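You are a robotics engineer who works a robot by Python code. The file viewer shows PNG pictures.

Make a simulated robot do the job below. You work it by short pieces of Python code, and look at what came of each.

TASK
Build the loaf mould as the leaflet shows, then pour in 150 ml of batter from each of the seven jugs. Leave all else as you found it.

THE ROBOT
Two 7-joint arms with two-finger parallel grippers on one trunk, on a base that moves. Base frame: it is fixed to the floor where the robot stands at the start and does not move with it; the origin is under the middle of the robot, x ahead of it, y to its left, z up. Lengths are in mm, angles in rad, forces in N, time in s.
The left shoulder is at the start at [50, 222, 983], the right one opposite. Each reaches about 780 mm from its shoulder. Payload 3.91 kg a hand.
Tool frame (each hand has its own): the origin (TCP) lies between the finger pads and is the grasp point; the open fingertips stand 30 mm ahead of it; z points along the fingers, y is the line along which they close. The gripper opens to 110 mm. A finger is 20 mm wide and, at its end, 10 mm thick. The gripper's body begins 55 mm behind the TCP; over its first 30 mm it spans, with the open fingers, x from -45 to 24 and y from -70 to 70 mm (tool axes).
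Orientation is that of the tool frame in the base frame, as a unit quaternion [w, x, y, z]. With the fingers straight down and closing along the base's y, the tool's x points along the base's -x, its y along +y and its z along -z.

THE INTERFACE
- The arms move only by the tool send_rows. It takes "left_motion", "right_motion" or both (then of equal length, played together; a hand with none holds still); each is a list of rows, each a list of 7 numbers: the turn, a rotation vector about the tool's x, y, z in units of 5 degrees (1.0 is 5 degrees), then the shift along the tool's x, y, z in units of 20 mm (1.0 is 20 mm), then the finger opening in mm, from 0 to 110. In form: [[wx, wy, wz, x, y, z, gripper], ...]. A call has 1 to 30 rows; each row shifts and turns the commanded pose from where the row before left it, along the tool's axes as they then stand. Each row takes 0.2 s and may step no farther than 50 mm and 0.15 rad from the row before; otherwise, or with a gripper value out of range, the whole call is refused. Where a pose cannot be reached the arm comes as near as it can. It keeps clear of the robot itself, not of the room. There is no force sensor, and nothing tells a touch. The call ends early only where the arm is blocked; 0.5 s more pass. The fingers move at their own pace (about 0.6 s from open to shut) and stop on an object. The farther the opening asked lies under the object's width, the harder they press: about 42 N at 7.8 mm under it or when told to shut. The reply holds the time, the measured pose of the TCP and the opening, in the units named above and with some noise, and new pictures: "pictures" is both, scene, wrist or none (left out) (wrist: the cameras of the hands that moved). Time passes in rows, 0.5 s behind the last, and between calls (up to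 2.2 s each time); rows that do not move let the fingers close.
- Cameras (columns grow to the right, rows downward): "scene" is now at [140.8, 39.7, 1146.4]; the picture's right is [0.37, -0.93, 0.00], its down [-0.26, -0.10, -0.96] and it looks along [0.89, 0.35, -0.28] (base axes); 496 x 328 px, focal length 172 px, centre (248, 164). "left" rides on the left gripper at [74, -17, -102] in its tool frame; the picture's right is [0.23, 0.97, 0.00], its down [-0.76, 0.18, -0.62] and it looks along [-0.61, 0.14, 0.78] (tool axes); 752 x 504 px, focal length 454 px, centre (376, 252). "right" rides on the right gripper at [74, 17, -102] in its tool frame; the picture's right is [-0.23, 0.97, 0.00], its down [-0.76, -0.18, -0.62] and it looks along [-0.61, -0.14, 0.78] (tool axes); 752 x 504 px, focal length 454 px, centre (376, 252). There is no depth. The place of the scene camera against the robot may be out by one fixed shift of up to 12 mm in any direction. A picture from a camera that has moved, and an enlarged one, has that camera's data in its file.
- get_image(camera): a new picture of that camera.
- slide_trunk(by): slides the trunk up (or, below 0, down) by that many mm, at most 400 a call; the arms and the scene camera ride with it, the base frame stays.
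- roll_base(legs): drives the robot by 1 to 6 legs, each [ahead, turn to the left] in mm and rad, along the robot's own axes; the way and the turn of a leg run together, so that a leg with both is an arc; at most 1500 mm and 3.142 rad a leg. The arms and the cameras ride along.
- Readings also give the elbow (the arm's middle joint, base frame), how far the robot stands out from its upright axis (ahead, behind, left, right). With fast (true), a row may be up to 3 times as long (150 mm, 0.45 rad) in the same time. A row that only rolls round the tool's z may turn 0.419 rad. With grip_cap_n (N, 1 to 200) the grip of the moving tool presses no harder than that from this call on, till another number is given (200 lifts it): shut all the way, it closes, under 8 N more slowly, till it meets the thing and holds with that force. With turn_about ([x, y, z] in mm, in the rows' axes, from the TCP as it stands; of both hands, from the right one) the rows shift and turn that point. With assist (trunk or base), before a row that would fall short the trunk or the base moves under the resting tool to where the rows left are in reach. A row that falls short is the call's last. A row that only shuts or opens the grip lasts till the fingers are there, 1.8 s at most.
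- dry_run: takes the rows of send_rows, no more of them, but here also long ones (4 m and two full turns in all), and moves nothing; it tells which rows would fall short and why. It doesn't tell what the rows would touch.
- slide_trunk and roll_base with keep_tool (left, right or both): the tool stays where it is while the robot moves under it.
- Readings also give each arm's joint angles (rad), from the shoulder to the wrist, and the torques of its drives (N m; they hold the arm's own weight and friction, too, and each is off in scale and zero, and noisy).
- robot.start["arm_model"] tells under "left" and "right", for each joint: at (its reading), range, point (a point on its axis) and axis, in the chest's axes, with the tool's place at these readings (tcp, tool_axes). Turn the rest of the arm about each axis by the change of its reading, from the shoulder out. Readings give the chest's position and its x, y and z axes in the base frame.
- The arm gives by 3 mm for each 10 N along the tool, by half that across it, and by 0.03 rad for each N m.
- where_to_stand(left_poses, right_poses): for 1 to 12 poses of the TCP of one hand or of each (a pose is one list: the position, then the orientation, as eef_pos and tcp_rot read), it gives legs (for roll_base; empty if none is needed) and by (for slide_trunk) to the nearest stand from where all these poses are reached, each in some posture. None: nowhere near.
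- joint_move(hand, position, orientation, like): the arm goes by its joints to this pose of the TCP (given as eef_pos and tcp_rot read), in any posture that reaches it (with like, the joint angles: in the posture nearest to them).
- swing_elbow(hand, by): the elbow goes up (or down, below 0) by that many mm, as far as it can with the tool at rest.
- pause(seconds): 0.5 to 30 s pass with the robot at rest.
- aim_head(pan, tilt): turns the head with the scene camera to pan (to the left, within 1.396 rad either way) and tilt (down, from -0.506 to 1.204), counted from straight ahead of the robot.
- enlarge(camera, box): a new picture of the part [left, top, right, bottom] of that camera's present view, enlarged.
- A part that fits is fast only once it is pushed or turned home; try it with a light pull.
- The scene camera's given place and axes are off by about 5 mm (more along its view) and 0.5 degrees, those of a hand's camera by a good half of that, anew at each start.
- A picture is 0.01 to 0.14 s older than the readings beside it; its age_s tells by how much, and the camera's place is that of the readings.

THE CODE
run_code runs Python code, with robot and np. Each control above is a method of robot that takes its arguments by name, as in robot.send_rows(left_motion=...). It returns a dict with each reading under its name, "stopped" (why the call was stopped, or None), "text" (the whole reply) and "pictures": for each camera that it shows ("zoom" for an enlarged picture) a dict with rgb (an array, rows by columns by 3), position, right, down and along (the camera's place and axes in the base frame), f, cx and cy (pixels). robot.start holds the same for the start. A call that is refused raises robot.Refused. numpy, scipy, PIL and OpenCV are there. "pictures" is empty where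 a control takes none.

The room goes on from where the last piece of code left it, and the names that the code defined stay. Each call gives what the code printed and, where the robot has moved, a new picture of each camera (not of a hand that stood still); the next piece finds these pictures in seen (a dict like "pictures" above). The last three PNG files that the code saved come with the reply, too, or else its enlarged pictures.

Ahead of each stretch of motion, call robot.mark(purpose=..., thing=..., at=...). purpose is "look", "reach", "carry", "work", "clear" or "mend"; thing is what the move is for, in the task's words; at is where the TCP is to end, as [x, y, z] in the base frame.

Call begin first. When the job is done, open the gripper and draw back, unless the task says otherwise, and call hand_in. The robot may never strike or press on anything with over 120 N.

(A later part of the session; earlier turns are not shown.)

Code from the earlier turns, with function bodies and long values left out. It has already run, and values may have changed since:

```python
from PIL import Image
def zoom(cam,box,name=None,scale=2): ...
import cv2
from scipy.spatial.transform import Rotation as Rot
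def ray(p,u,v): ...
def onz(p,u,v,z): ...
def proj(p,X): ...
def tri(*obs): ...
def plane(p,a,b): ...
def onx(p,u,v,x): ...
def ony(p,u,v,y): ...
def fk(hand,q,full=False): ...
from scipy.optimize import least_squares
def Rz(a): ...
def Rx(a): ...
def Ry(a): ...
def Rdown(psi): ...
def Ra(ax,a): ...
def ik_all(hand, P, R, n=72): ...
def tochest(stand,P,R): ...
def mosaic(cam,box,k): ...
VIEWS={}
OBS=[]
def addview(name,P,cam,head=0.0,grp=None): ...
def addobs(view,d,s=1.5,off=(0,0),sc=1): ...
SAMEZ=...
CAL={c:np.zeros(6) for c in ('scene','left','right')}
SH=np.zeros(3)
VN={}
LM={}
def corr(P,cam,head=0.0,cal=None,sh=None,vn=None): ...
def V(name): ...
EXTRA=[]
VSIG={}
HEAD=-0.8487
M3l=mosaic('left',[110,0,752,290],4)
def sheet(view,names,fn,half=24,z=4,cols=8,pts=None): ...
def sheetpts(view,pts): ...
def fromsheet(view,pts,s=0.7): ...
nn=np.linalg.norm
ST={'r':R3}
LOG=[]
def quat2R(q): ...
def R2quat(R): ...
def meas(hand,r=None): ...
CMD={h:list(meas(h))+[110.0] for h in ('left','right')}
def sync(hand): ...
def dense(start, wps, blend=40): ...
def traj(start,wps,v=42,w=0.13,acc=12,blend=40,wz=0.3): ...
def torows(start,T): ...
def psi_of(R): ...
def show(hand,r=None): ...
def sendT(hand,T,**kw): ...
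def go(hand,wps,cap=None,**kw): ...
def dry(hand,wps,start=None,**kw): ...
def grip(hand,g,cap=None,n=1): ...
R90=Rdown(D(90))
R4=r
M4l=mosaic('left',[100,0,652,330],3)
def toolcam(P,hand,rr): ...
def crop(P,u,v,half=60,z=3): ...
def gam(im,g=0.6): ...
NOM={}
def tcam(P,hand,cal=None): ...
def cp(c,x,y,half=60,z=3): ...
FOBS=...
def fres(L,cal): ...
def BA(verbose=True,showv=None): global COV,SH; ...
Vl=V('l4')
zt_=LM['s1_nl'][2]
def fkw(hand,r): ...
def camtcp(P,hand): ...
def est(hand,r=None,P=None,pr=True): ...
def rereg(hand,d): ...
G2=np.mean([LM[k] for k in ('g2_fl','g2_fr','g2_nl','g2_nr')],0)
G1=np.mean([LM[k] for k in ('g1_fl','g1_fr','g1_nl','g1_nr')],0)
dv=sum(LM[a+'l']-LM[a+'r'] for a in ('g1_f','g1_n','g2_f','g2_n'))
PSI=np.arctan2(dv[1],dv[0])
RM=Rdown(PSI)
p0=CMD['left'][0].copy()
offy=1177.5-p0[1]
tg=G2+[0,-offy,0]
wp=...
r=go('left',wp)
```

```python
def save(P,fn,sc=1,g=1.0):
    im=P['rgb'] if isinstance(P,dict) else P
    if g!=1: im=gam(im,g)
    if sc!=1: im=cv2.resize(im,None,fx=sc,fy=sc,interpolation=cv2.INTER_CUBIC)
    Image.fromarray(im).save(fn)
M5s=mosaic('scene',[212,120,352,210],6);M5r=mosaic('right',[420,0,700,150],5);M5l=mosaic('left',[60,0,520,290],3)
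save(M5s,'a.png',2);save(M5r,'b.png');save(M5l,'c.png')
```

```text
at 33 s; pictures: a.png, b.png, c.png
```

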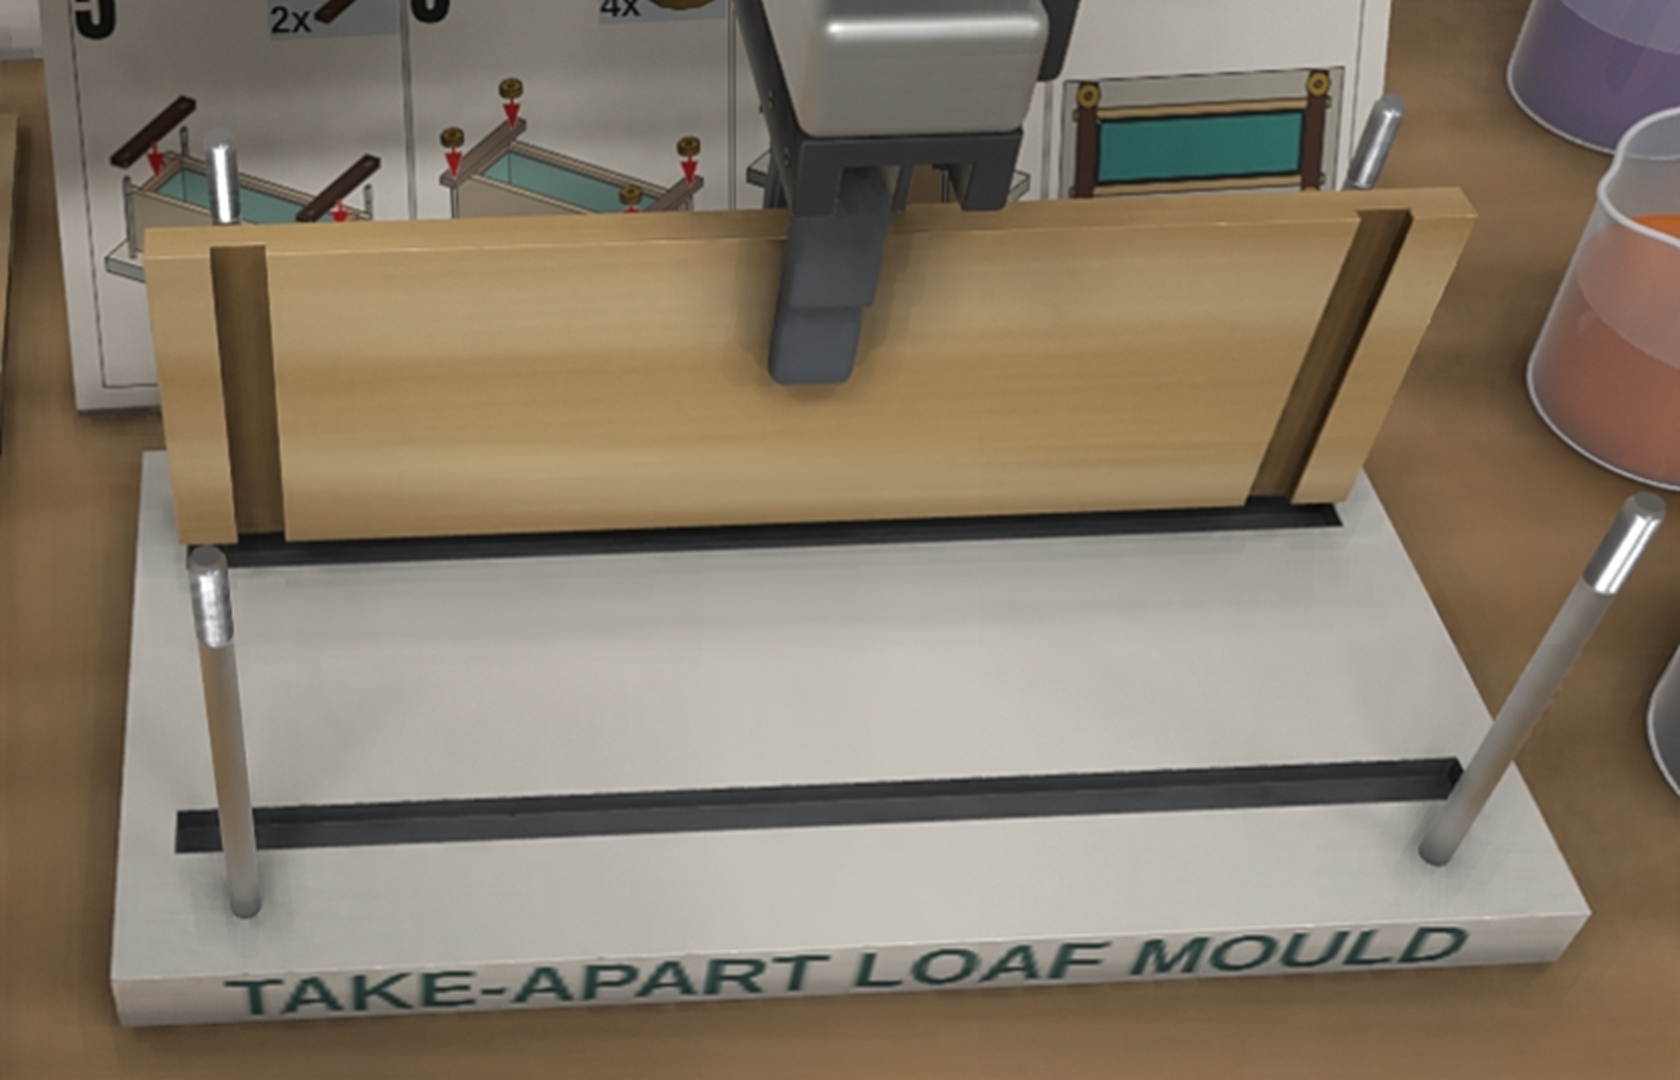

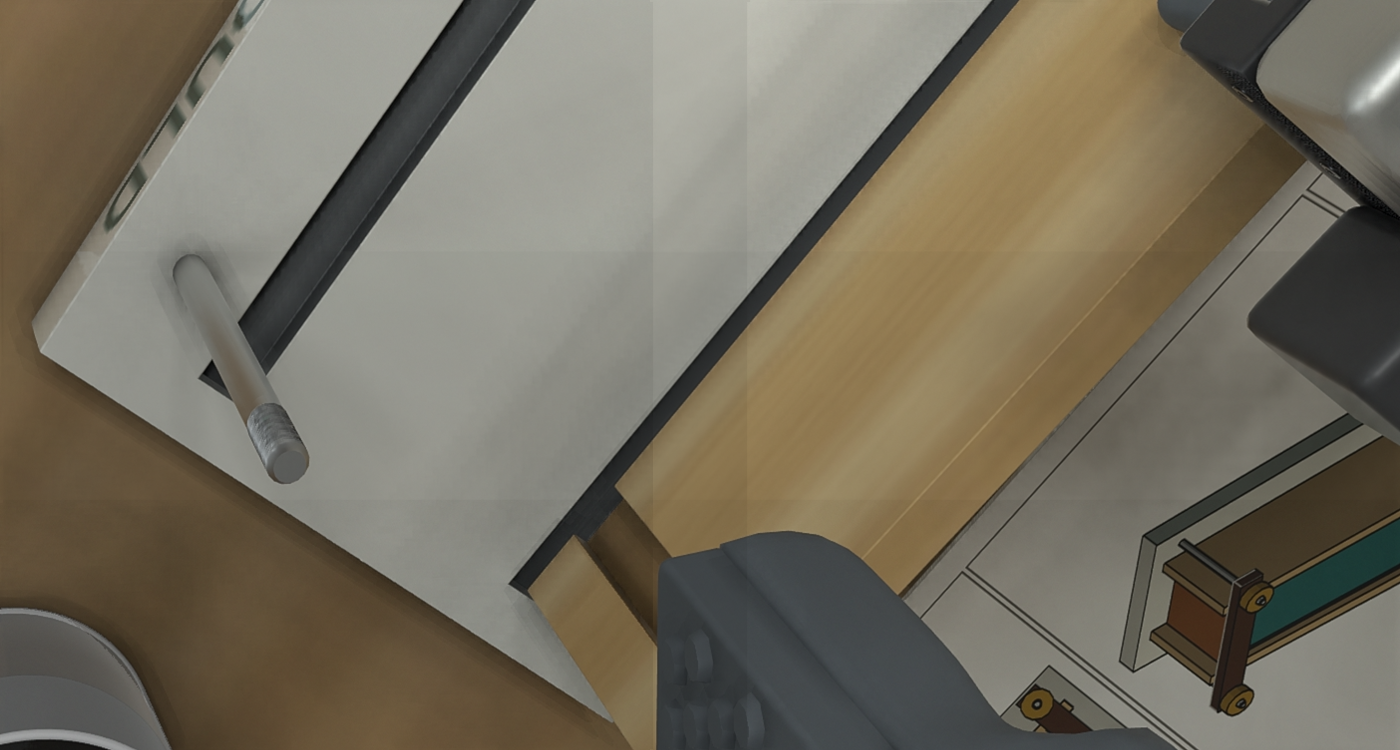

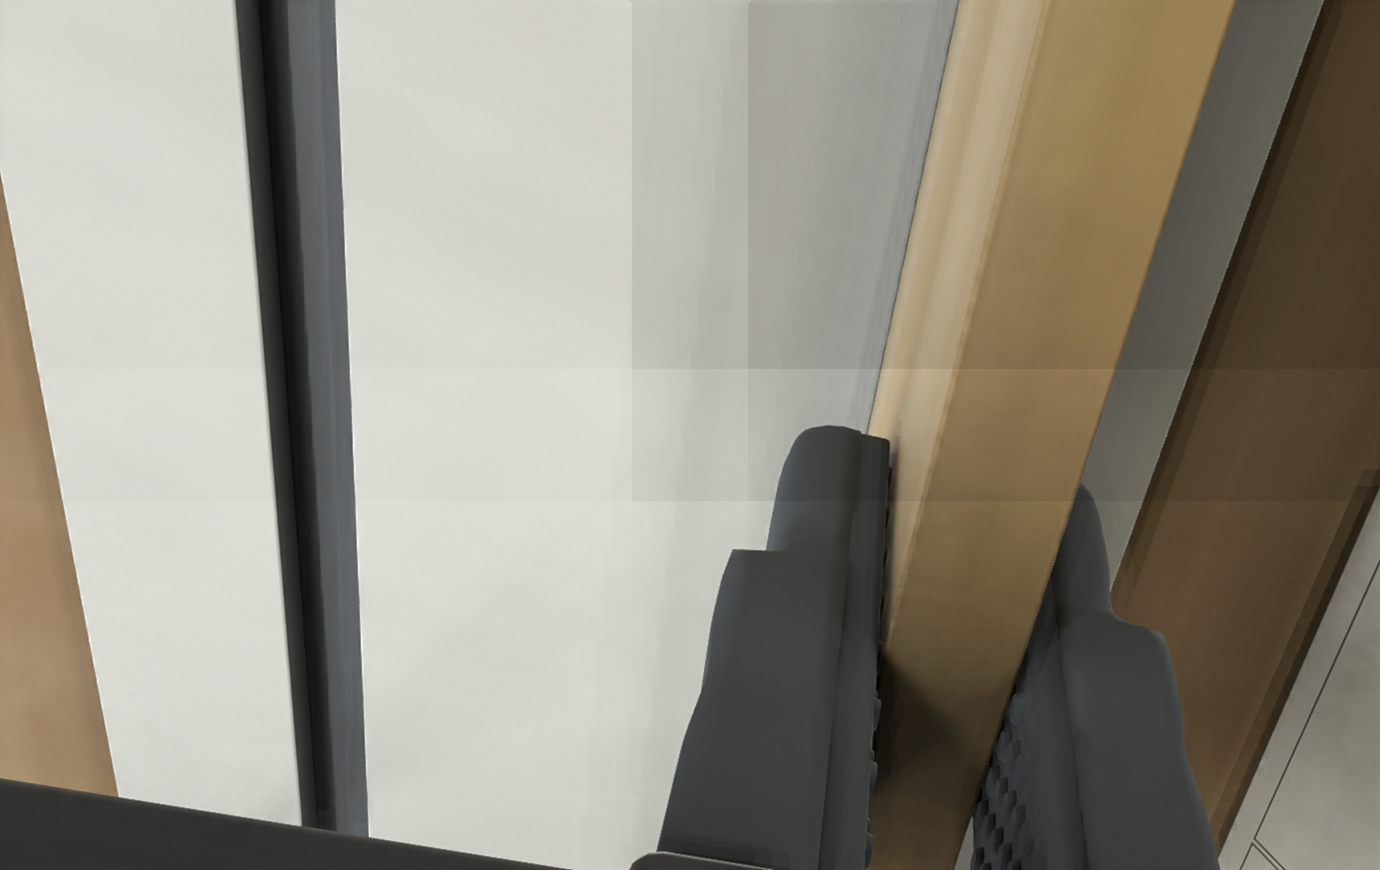

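```python
from scipy.ndimage import map_coordinates,gaussian_filter1d
MO=(G1+G2)/2;MR=Ra(2,PSI-np.pi/2)
def tom(X): return (np.array(X,float)-MO)@MR
def frm(X): return np.array(X,float)@MR.T+MO
for k in sorted(LM):
    if k[0] in 'bg' and k[1]!='a' or k[:2]=='st': print(k,np.round(tom(LM[k]),2).tolist())
def findline(P,a,b,search=6,n=30,pol=0):
    # sub-pixel edge near the pixel segment a-b; returns two points on it, rms
    a=np.array(a,float);b=np.array(b,float);d=(b-a)/nn(b-a);nr=np.array([-d[1],d[0]]);img=P['rgb'];H,W=img.shape[:2]
    ts=np.linspace(0,1,n);ss=np.arange(-search-3,search+3.01,0.25)
    pts=a+(b-a)*ts[:,None];ok=(pts[:,0]>3)&(pts[:,0]<W-3)&(pts[:,1]>3)&(pts[:,1]<H-3);pts=pts[ok];ts=ts[ok]
    if len(pts)<4: return None
    prof=0
    for e in (-2,-1,0,1,2):
        xy=pts[:,None,:]+ss[None,:,None]*nr+e*d-0.5
        prof=prof+np.stack([map_coordinates(img[...,c],[xy[...,1],xy[...,0]],order=1,mode='nearest',output=float) for c in range(3)],-1)/5
    gr=gaussian_filter1d(prof,3.5,axis=1,order=1);mag=nn(gr,axis=2)
    if pol: mag=np.maximum(0,pol*gr.sum(2))
    mag[:,:12]=0;mag[:,-12:]=0
    best=(-1,0,0);cand=np.arange(12,len(ss)-12);tn=(ts-ts[0])/(ts[-1]-ts[0]);ar=np.arange(len(ts));ms=np.sqrt(mag)
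    for i0 in cand[::2]:
        ii=np.round(i0+(cand[::2][:,None]-i0)*tn[None,:]).astype(int);sc=ms[ar[None,:],ii].sum(1);j=sc.argmax()
        if sc[j]>best[0]: best=(sc[j],i0,cand[::2][j])
    ii=np.round(best[1]+(best[2]-best[1])*tn).astype(int);off=[]
    for k,i in enumerate(ii):
        j=i-5+mag[k,i-5:i+6].argmax();y0,y1,y2=mag[k,j-1:j+2];off.append(ss[j]+0.25*np.clip(0.5*(y0-y2)/(y0-2*y1+y2-1e-9),-1,1))
    off=np.array(off);f=least_squares(lambda x:x[0]+(x[1]-x[0])*tn-off,[off[0],off[-1]],loss='cauchy',f_scale=0.25)
    return pts[0]+f.x[0]*nr,pts[-1]+f.x[1]*nr,float(np.median(np.abs(f.fun)))
def xf(pose,X): return Rot.from_rotvec(np.array(pose[3:])/1000).apply(np.array(X,float))+pose[:3]
class Fit:
    def __init__(s,views,objs):
        # views: name->corrected camera; objs: name->(pose6 in mould frame, sigma6)
        s.views=views;s.objs=objs;s.vn={k:np.zeros(6) for k in views};s.pose={k:np.array(v[0],float) for k,v in objs.items()};s.E=[];s.Pt=[];s.vsig={k:np.array([1,1,1,2,2,2.]) for k in views}
    def cam(s,v,vn=None): return corr(s.views[v],'left',cal=(s.vn[v] if vn is None else vn))
    def W(s,o,X,pose=None): return frm(X if o is None else xf((pose or s.pose)[o],X))
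    def edge(s,v,o,A,B,search=6,sig=0.5,pol=0,px=None):
        Q=s.cam(v)
        if px is None:
            A_,B_=s.W(o,A),s.W(o,B);uv=proj(Q,A_+(B_-A_)*np.linspace(0,1,400)[:,None]);H,W=Q['rgb'].shape[:2]
            ok=(uv[:,0]>4)&(uv[:,0]<W-4)&(uv[:,1]>4)&(uv[:,1]<H-4)
            if ok.sum()<5: print('out',v,o,A,B);return
            px=uv[ok][0],uv[ok][-1]
        L=findline(Q,px[0],px[1],search,pol=pol)
        if L is None: print('none',v,o,A,B);return
        s.E.append((v,o,np.array(A,float),np.array(B,float),L[0],L[1],np.hypot(sig,2*L[2])))
    def point(s,v,o,X,u,vv,sig=0.7): s.Pt.append((v,o,np.array(X,float),np.array([u,vv],float),sig))
    def solve(s,pr=True):
        vs=list(s.views);os_=list(s.objs)
        def un(x): return {v:x[6*i:6*i+6] for i,v in enumerate(vs)},{o:x[6*(len(vs)+i):6*(len(vs)+i)+6] for i,o in enumerate(os_)}
        def res(x):
            vn,po=un(x);C={v:s.cam(v,vn[v]) for v in vs};out=[]
            for v,o,A,B,p,q,sg in s.E:
                a,b=proj(C[v],s.W(o,[A,B],po));d=(b-a)/nn(b-a);nr=np.array([-d[1],d[0]]);out+=[(p-a)@nr/sg,(q-a)@nr/sg]
            for v,o,X,uv,sg in s.Pt: out+=list((proj(C[v],s.W(o,X,po))-uv)/sg)
            for v in vs: out+=list(vn[v]/s.vsig[v])
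            for o in os_: out+=list((po[o]-s.objs[o][0])/np.array(s.objs[o][1]))
            return np.array(out)
        f=least_squares(res,np.concatenate([s.vn[v] for v in vs]+[s.pose[o] for o in os_]),loss='soft_l1',f_scale=1.5,x_scale='jac')
        s.vn,s.pose=un(f.x);sd=un(np.sqrt(np.diag(np.linalg.pinv(f.jac.T@f.jac))))[1]
        if pr:
            for v in vs: print(v,s.vn[v])
            for o in os_: print(o,np.round(s.pose[o],2).tolist(),'+-',np.round(sd[o],2).tolist())
            for i,e in enumerate(s.E+s.Pt):
                rr=f.fun[2*i:2*i+2]
                if np.abs(rr).max()>2: print('  big',e[0],e[1],e[2],e[3],rr*e[-1])
    def draw(s,v,fn,sc=1,extra=(),g=1.0):
        Q=s.cam(v);im=cv2.resize(gam(Q['rgb'],g),None,fx=sc,fy=sc,interpolation=cv2.INTER_CUBIC)
        I=lambda p:tuple(int(round((x*sc-0.5)*16)) for x in p)
        for e in s.E:
            if e[0]==v:
                for p in e[4:6]: cv2.circle(im,I(p),40,(255,0,0),1,cv2.LINE_AA,4)
        for e in s.Pt:
            if e[0]==v: cv2.circle(im,I(proj(Q,s.W(e[1],e[2]))),40,(0,0,255),1,cv2.LINE_AA,4)
        for o,A,B in extra:
            a,b=proj(Q,s.W(o,[A,B]));cv2.line(im,I(a),I(b),(0,255,0),1,cv2.LINE_AA,4)
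        Image.fromarray(im).save(fn)
```

```text
b_fl [89.61, 179.28, 0.03]
b_fr [89.43, -179.21, 0.04]
b_nl [-89.32, 179.09, 0.01]
b_nr [-89.46, -179.19, 0.04]
g1_fl [-41.42, 165.08, -0.01]
g1_fr [-41.26, -165.13, -0.0]
g1_nl [-54.3, 165.06, 0.01]
g1_nr [-54.34, -165.11, 0.0]
g2_fl [54.3, 165.16, -0.01]
g2_fr [54.26, -165.08, -0.02]
g2_nl [41.42, 165.11, 0.01]
g2_nr [41.34, -165.08, 0.02]
st_fl [70.78, 147.26, 125.62]
st_fr [70.68, -147.36, 125.61]
st_nl [-70.6, 147.3, 125.6]
st_nr [-70.88, -147.35, 125.63]
at 33 s; pictures: none, as the robot has not moved
```

```python
BU,BV,GI,GO,GV,SU,SV,SZ=89.45,179.2,41.36,54.3,165.1,70.73,147.3,125.6
WL,WT,WH=164.55,6.0,102.3
F=Fit(dict(s=corr(M5s,'scene',HEAD),r=corr(M5r,'right'),l=corr(M5l,'left')),dict(w=([47.83,0,11,0,0,0],[5,5,5,20,20,20])))
for v in 'sr':
    F.edge(v,None,[-GI,-120,0],[-GI,130,0],8);F.edge(v,None,[-GO,-120,0],[-GO,130,0],8);F.edge(v,None,[-80,-BV,0],[-10,-BV,0],8)
F.edge('s',None,[-80,BV,0],[80,BV,0],8);F.edge('s',None,[-BU,-170,0],[-BU,170,0],5)
F.point('s',None,[-SU,SV,SZ],206/2,560/2);F.point('s',None,[-SU,-SV,SZ],1645/2,505/2);F.point('s',None,[SU,SV,SZ],219/2,139/2);F.point('s',None,[SU,-SV,SZ],1391/2,103/2)
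F.point('s',None,[GI,-GV,0],1343/2,525/2);F.point('r',None,[GI,-GV,0],508,584);F.point('r',None,[-SU,-SV,SZ],289,465,1)
F.edge('l',None,[-GI,-85,0],[-GI,35,0],0+8,px=[(337,20),(367,820)]);F.edge('l',None,[-GO,-85,0],[-GO,35,0],5,px=[(237,20),(301,810)]);F.edge('l',None,[-BU,-85,0],[-BU,35,0],5,px=[(10,220),(115,780)]);F.edge('l',None,[BU,-85,0],[BU,35,0],5,px=[(1316,20),(1120,570)])
F.solve()
F.edge('s',None,[GI,-160,0],[GI,130,0],4);F.edge('r',None,[GI,-160,0],[GI,30,0],5)
F.edge('s','w',[-WT,-130,0],[-WT,130,0],4,px=[(295/2,540/2),(1240/2,505/2)]);F.edge('r','w',[-WT,-130,0],[-WT,130,0],4,px=[(622,480),(1010,12)])
F.edge('s','w',[-WT,WL,0],[-WT,WL,WH],4,px=[(148/2,270/2),(178/2,530/2)]);F.edge('s','w',[-WT,-WL,0],[-WT,-WL,WH],4,px=[(1470/2,228/2),(1352/2,490/2)])
F.edge('s','w',[WT,-WL,WH],[WT,WL,WH],4,px=[(250/2,224/2),(740/2,209/2)]);F.edge('s','w',[WT,-WL,WH],[WT,WL,WH],4,px=[(1060/2,199/2),(1450/2,188/2)])
F.edge('r','w',[-WT,-WL,0],[-WT,-WL,WH],4,px=[(533,603),(625,740)]);F.edge('r','w',[WT,-WL,WH],[WT,WL,WH],3,px=[(1075,405),(1295,170)])
F.edge('l','w',[-WT,-WL,0],[-WT,WL,0],3,px=[(957,10),(870,425)]);F.edge('l','w',[WT,-WL,WH],[WT,WL,WH],4,px=[(1230,10),(1085,470)])
F.solve()
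F.draw('s','a.png',2,extra=[('w',[-WT,-WL,WH],[-WT,WL,WH])]);F.draw('l','b.png',1,extra=[('w',[-WT,-80,WH],[-WT,60,WH]),(None,[GI,-80,0],[GI,60,0])])
```

```text
s [ 0.3 -0.8 -0.2 -0.9 -0.5  1.2]
r [ 0.2  0.4 -0.1 -0.2  0.3 -0.4]
l [-1.  -0.6  0.3  0.1 -0.1  1.2]
w [47.83, 0.0, 11.0, 0.0, 0.0, 0.0] +- [5.0, 5.0, 5.0, 20.0, 20.0, 20.0]
  big s None [ -89.5 -170.     0. ] [-89.5 170.    0. ] [-2.5 -3.2]
s [ 0.3 -1.  -0.7 -1.4 -1.   0.7]
r [ 0.2  0.7 -0.1  0.4  0.1  0.1]
l [-0.9 -0.6  0.4 -0.3 -0.3  0.8]
w [46.71, 2.47, 10.93, 0.64, -8.61, 1.16] +- [0.09, 0.14, 0.27, 1.75, 1.44, 1.25]
  big s None [ -89.5 -170.     0. ] [-89.5 170.    0. ] [-2.6 -3.7]
  big s w [ -6.  164.6   0. ] [ -6.  164.6 102.3] [1.3 1.1]
at 33 s; pictures: a.png, b.png
```

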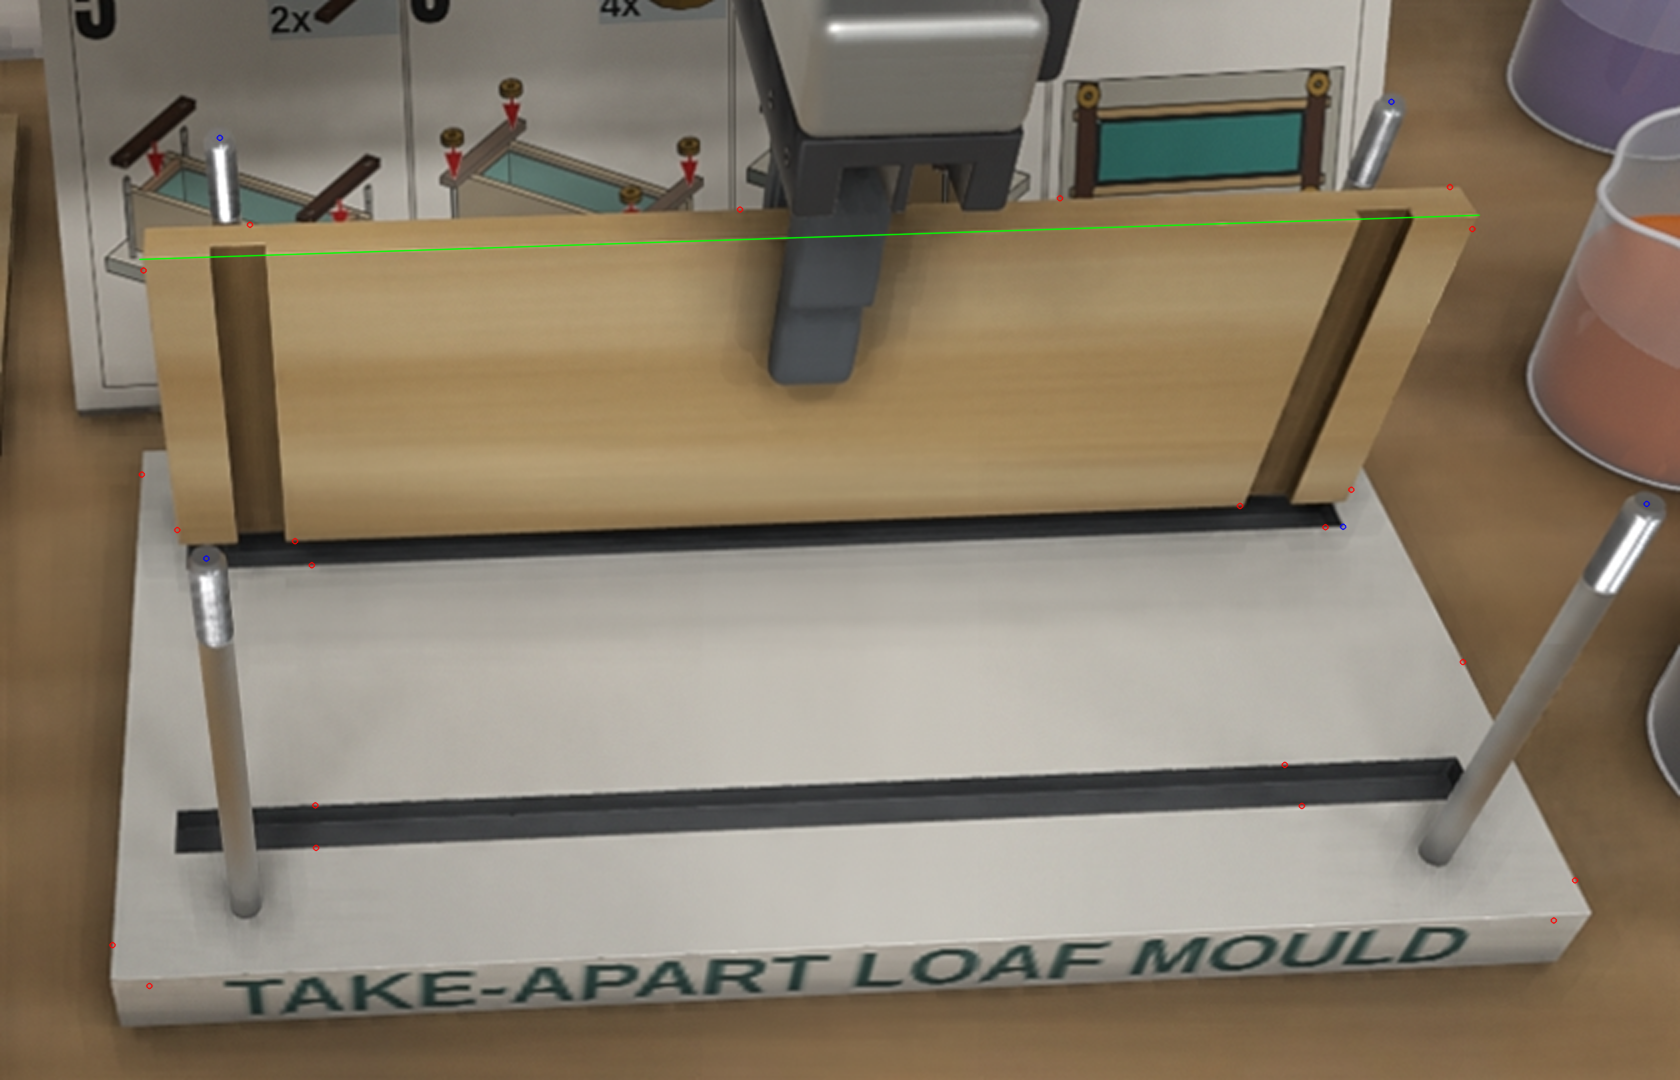

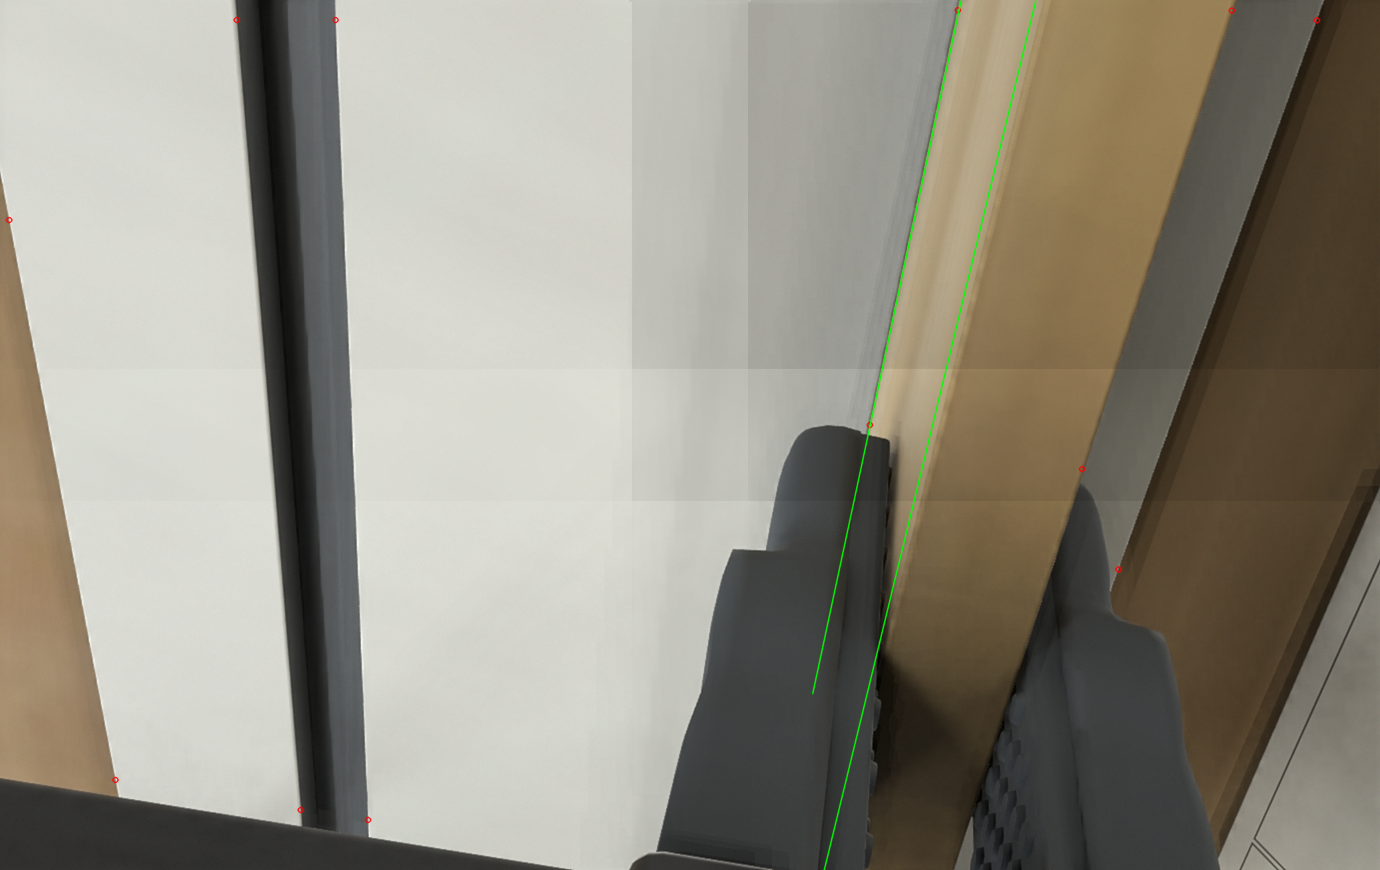

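```python
def corrected(hand,pose,goal,base=None):
    # hand target that takes the held object from pose to goal (both in mould frame)
    p,R=base or CMD[hand][:2]
    dR=MR@Rot.from_rotvec(np.array(goal[3:])/1000).as_matrix()@Rot.from_rotvec(np.array(pose[3:])/1000).as_matrix().T@MR.T
    return frm(goal[:3])+dR@(p-frm(pose[:3])),dR@R
WL=164.25
p,R=corrected('left',[46.71,2.2,10.9,0.3,-6,1.2],[47.83,0,2.5,0,0,0])
r=go('left',[(p,R,0)],v=6,acc=4);est('left')
def mouldedges(F,near=True):
    for v in 'sr':
        if near: F.edge(v,None,[-GI,-120,0],[-GI,130,0],8);F.edge(v,None,[-GO,-120,0],[-GO,130,0],8)
        F.edge(v,None,[-80,-BV,0],[-10,-BV,0],8)
    F.edge('s',None,[-80,BV,0],[40,BV,0],8)
def shots(l=True):
    d=dict(s=corr(mosaic('scene',[212,120,352,210],6),'scene',HEAD),r=corr(mosaic('right',[420,0,700,150],5),'right'))
    if l: d['l']=corr(mosaic('left',[60,0,560,290],3),'left')
    return d
F0=F;F=Fit(shots(),dict(w=([47.83,0,2.5,0,0,0],[3,3,1,5,5,10])));F.vn['s']=F0.vn['s'];F.vn['r']=F0.vn['r']
mouldedges(F)
F.edge('l',None,[-GI,-70,0],[-GI,35,0],15,pol=0);F.edge('l',None,[-GO,-70,0],[-GO,35,0],15);F.edge('l',None,[BU,-30,0],[BU,35,0],15)
F.solve()
F.edge('s','w',[-WT,WL,8],[-WT,WL,WH-5],4);F.edge('s','w',[-WT,-WL,8],[-WT,-WL,WH-5],4)
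F.edge('s','w',[WT,40,WH],[WT,140,WH],4);F.edge('s','w',[WT,-160,WH],[WT,-70,WH],4)
F.edge('r','w',[-WT,-WL,5],[-WT,-WL,45],8);F.edge('r','w',[WT,-130,WH],[WT,-70,WH],6);F.edge('l','w',[WT,-5,WH],[WT,50,WH],14)
F.solve()
F.draw('s','a.png',2);F.draw('r','b.png');F.draw('l','c.png',1)
```

```text
3 rows
t 34.4 left pos [729.3 741.9 979.1] err [ 1.7  0.8 -0.5] roterr(mrad) [ -1.5 -10.2   5.3] psi 87.5 grip 12.0 chest z 1201.7 stopped None
   q [1.401, 0.92, -1.443, 1.641, 1.468, -1.571, -0.054] tau [13.06, 0.13, 6.07, 0.64, -0.06, -0.03, 0.02] elbow [706.9, 1028.7, 1172.1]
reading/fk/cam minus cmd
[[  1.7   0.8  -0.5  -1.5 -10.2   5.3]
 [  0.8   2.2  -0.8   0.9  -5.8   2.9]
 [  0.9  -0.1   1.6  -1.4  -5.1   3.2]]
s [-0.   0.   0.5  0.  -0.1  0.3]
r [ 0.2  0.1  0.2 -0.4  0.1  0.2]
l [-0.8 -1.1  1.   0.   0.   0.4]
w [47.83, 0.0, 2.5, 0.0, 0.0, 0.0] +- [3.0, 3.0, 1.0, 5.0, 5.0, 10.0]
s [ 0.   0.   0.4 -0.  -0.2  0.1]
r [ 0.2  0.3 -0.3 -0.4  0.2 -0. ]
l [-0.8 -1.1  1.   0.6 -0.1  1.1]
w [49.14, 0.74, 2.44, 3.9, -0.79, 5.86] +- [0.44, 0.18, 0.34, 1.97, 3.91, 1.52]
at 34 s; pictures: scene, left, a.png, b.png, c.png
```

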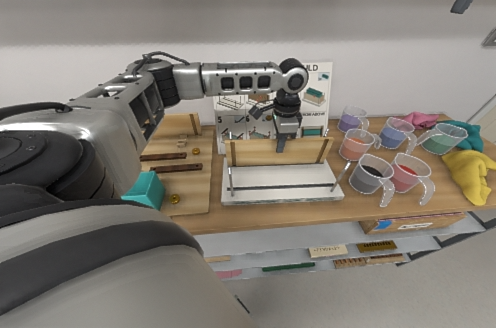

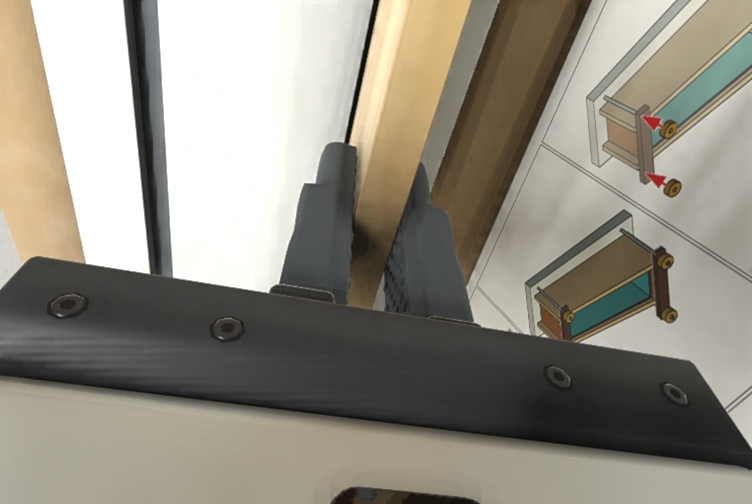

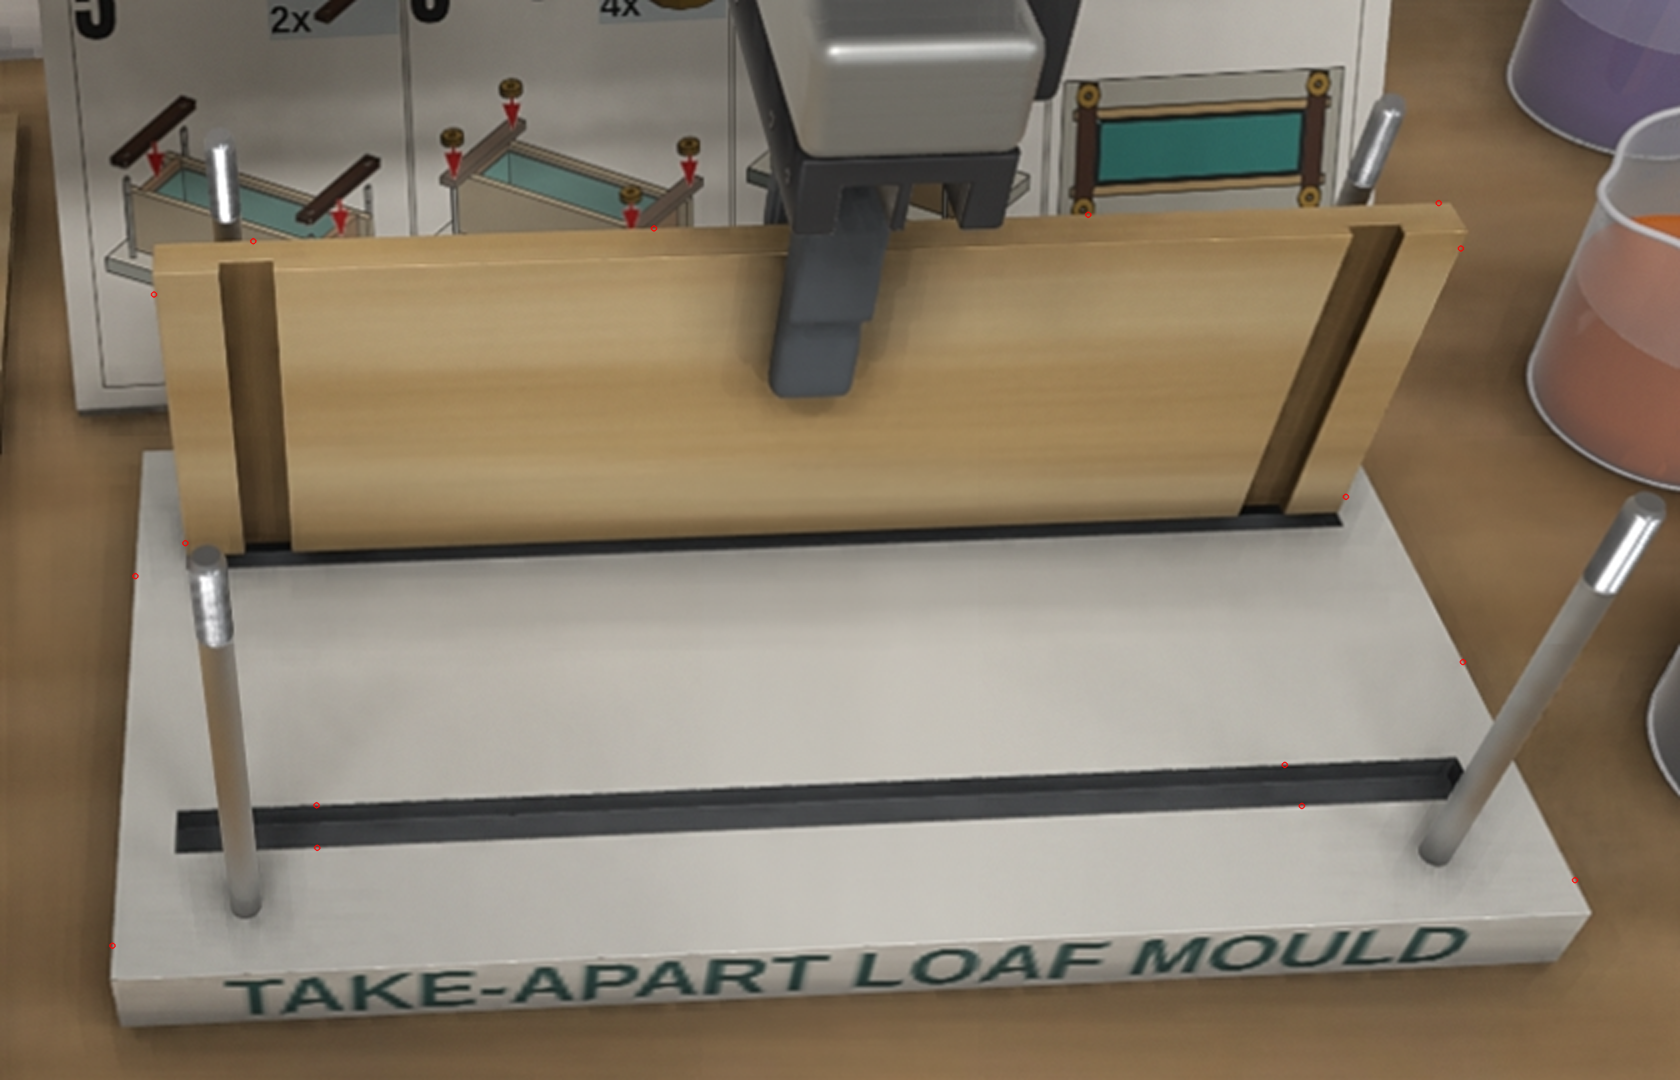

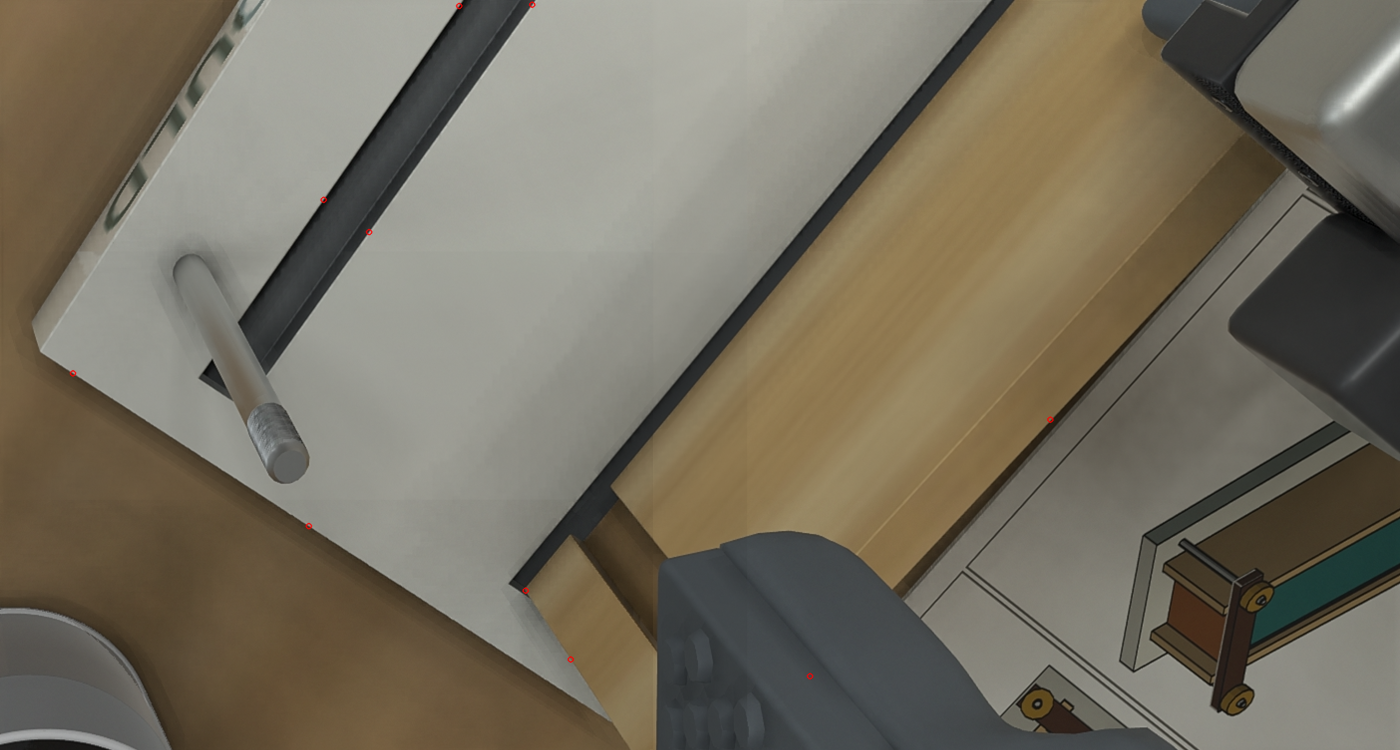

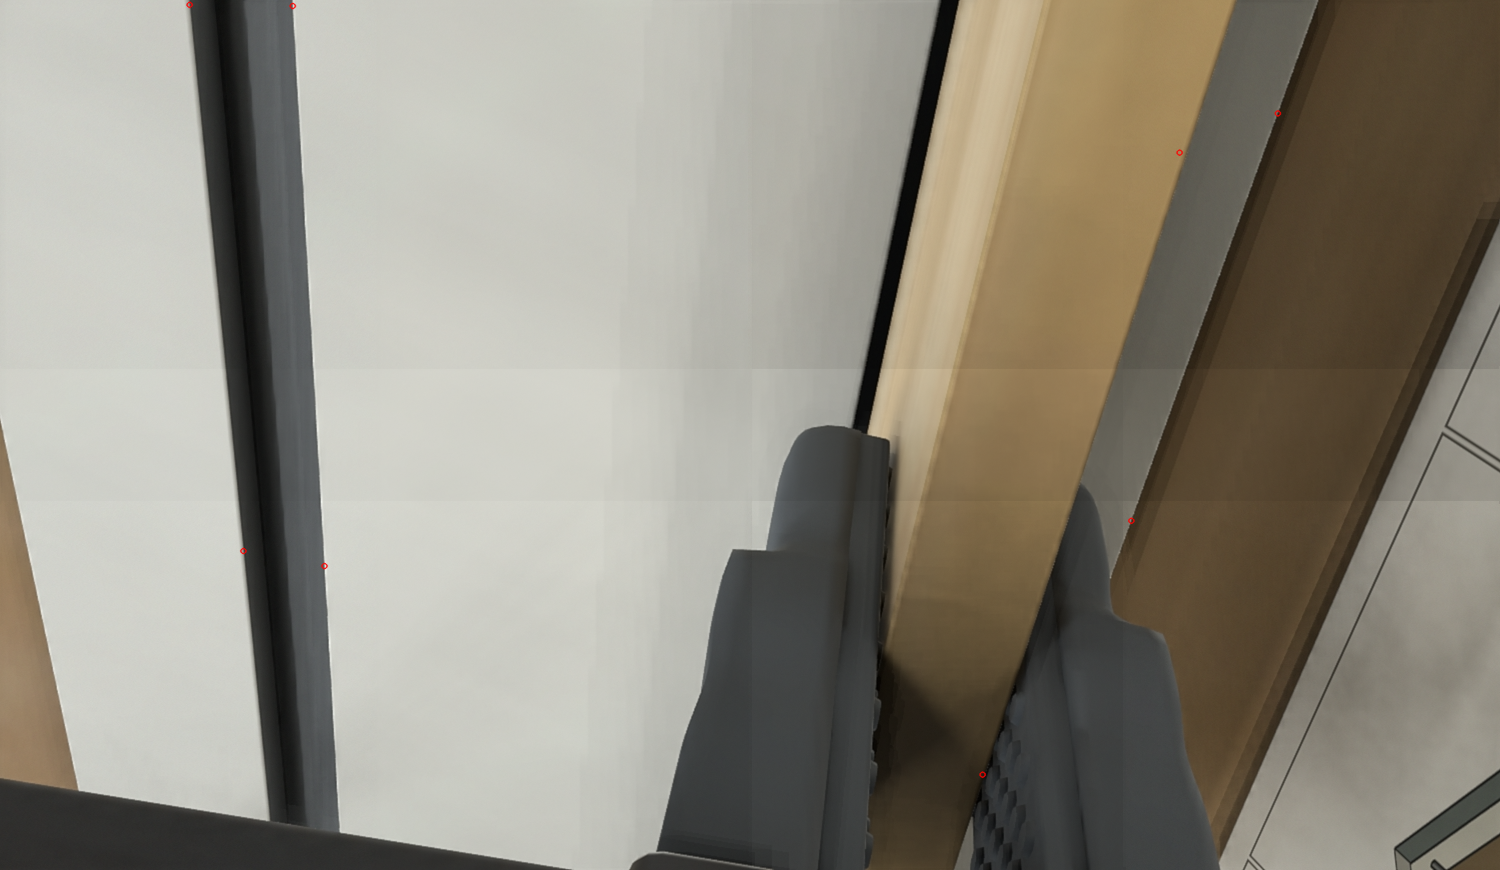

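```python
F.E=[e for e in F.E if not(e[1]=='w' and e[0] in 'rl' and e[2][0]>0)]
F.edge('l','w',[WT,-5,WH],[WT,50,WH],4,px=[(1230,10),(1085,470)]);F.edge('l','w',[-WT,-WL,0],[-WT,WL,0],3,px=[(957,10),(870,425)])
F.edge('l',None,[GI,-70,0],[GI,35,0],4,px=[(938,10),(854,420)])
F.edge('s','w',[-WT,-130,0],[-WT,130,0],2,px=[(300/2,551/2),(1235/2,515/2)]);F.edge('r','w',[-WT,-130,0],[-WT,130,0],3,px=[(618,480),(1005,12)])
F.edge('s',None,[GI,-160,0],[GI,130,0],2,px=[(300/2,565/2),(1335/2,526/2)]);F.edge('r',None,[GI,-160,0],[GI,30,0],4)
F.edge('r','w',[WT,-130,WH],[WT,-70,WH],3,px=[(900,578),(1200,262)])
F.point('r',None,[GI,-GV,0],508,584);F.point('r',None,[-SU,-SV,SZ],289,465,1);F.point('s',None,[-SU,SV,SZ],206/2,560/2);F.point('s',None,[-SU,-SV,SZ],1645/2,505/2);F.point('s',None,[SU,SV,SZ],219/2,139/2);F.point('s',None,[SU,-SV,SZ],1391/2,103/2)
F.objs['w']=([47.83,0,2.5,0,0,0],[3,3,3,10,10,10]);F.solve()
for l in LOG[-3:]: print(l[2]['left_joint angles'],l[2]['left_joint torques'])
```

```text
s [ 0.5 -1.  -0.7 -1.3 -1.2  0.6]
r [ 0.4  0.7 -0.4  0.2 -0.3 -0.4]
l [-0.9 -1.1  0.9 -1.3  0.6  0.5]
w [49.57, 0.79, 3.44, 1.75, -5.93, 1.87] +- [0.09, 0.12, 0.27, 1.78, 1.51, 1.34]
  big l None [ 41.4 -70.    0. ] [41.4 35.   0. ] [-1.2 -0.8]
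[0.815, 1.772, -1.223, 1.251, 1.841, -1.244, -1.264] [2.93, 9.42, 4.02, -1.01, 0.03, -0.18, 0.05]
[1.415, 0.927, -1.438, 1.66, 1.477, -1.585, -0.044] [13.22, 0.62, 6.29, 0.49, 0.03, -0.13, 0.01]
[1.401, 0.92, -1.443, 1.641, 1.468, -1.571, -0.054] [13.06, 0.13, 6.07, 0.64, -0.06, -0.03, 0.02]
at 34 s; pictures: none, as the robot has not moved
```

```python
robot.mark(purpose='work',thing='first side into its groove',at=[727,741,966])
p,R=corrected('left',F.pose['w'],[47.9,0,1.2,0.5,-3,0])
r=go('left',[(p,R,0,3,0),(p+[0,0,-3.5],R,0,2)],v=3,acc=3);est('left')
save(mosaic('left',[200,0,450,168],3),'a.png');save(mosaic('scene',[212,130,352,185],6),'b.png',2);save(mosaic('right',[480,50,630,150],5),'c.png')
```

```text
3 rows
t 35.3 left pos [727.7 741.9 972.4] err [ 1.6  1.4 -1.5] roterr(mrad) [ 1.3 -0.5  4.4] psi 87.3 grip 12.0 chest z 1201.7 stopped None
   q [1.389, 0.913, -1.445, 1.634, 1.466, -1.559, -0.056] tau [12.95, 0.53, 6.06, 0.88, 0.16, -0.07, 0.01] elbow [707.6, 1026.1, 1164.7]
reading/fk/cam minus cmd
[[ 1.6  1.4 -1.5  1.3 -0.5  4.4]
 [ 0.7  0.9 -1.1  1.  -1.7  2.7]
 [ 0.3  0.3 -0.4  0.6 -1.8  2.1]]
at 35 s; pictures: scene, left, a.png, b.png, c.png
```

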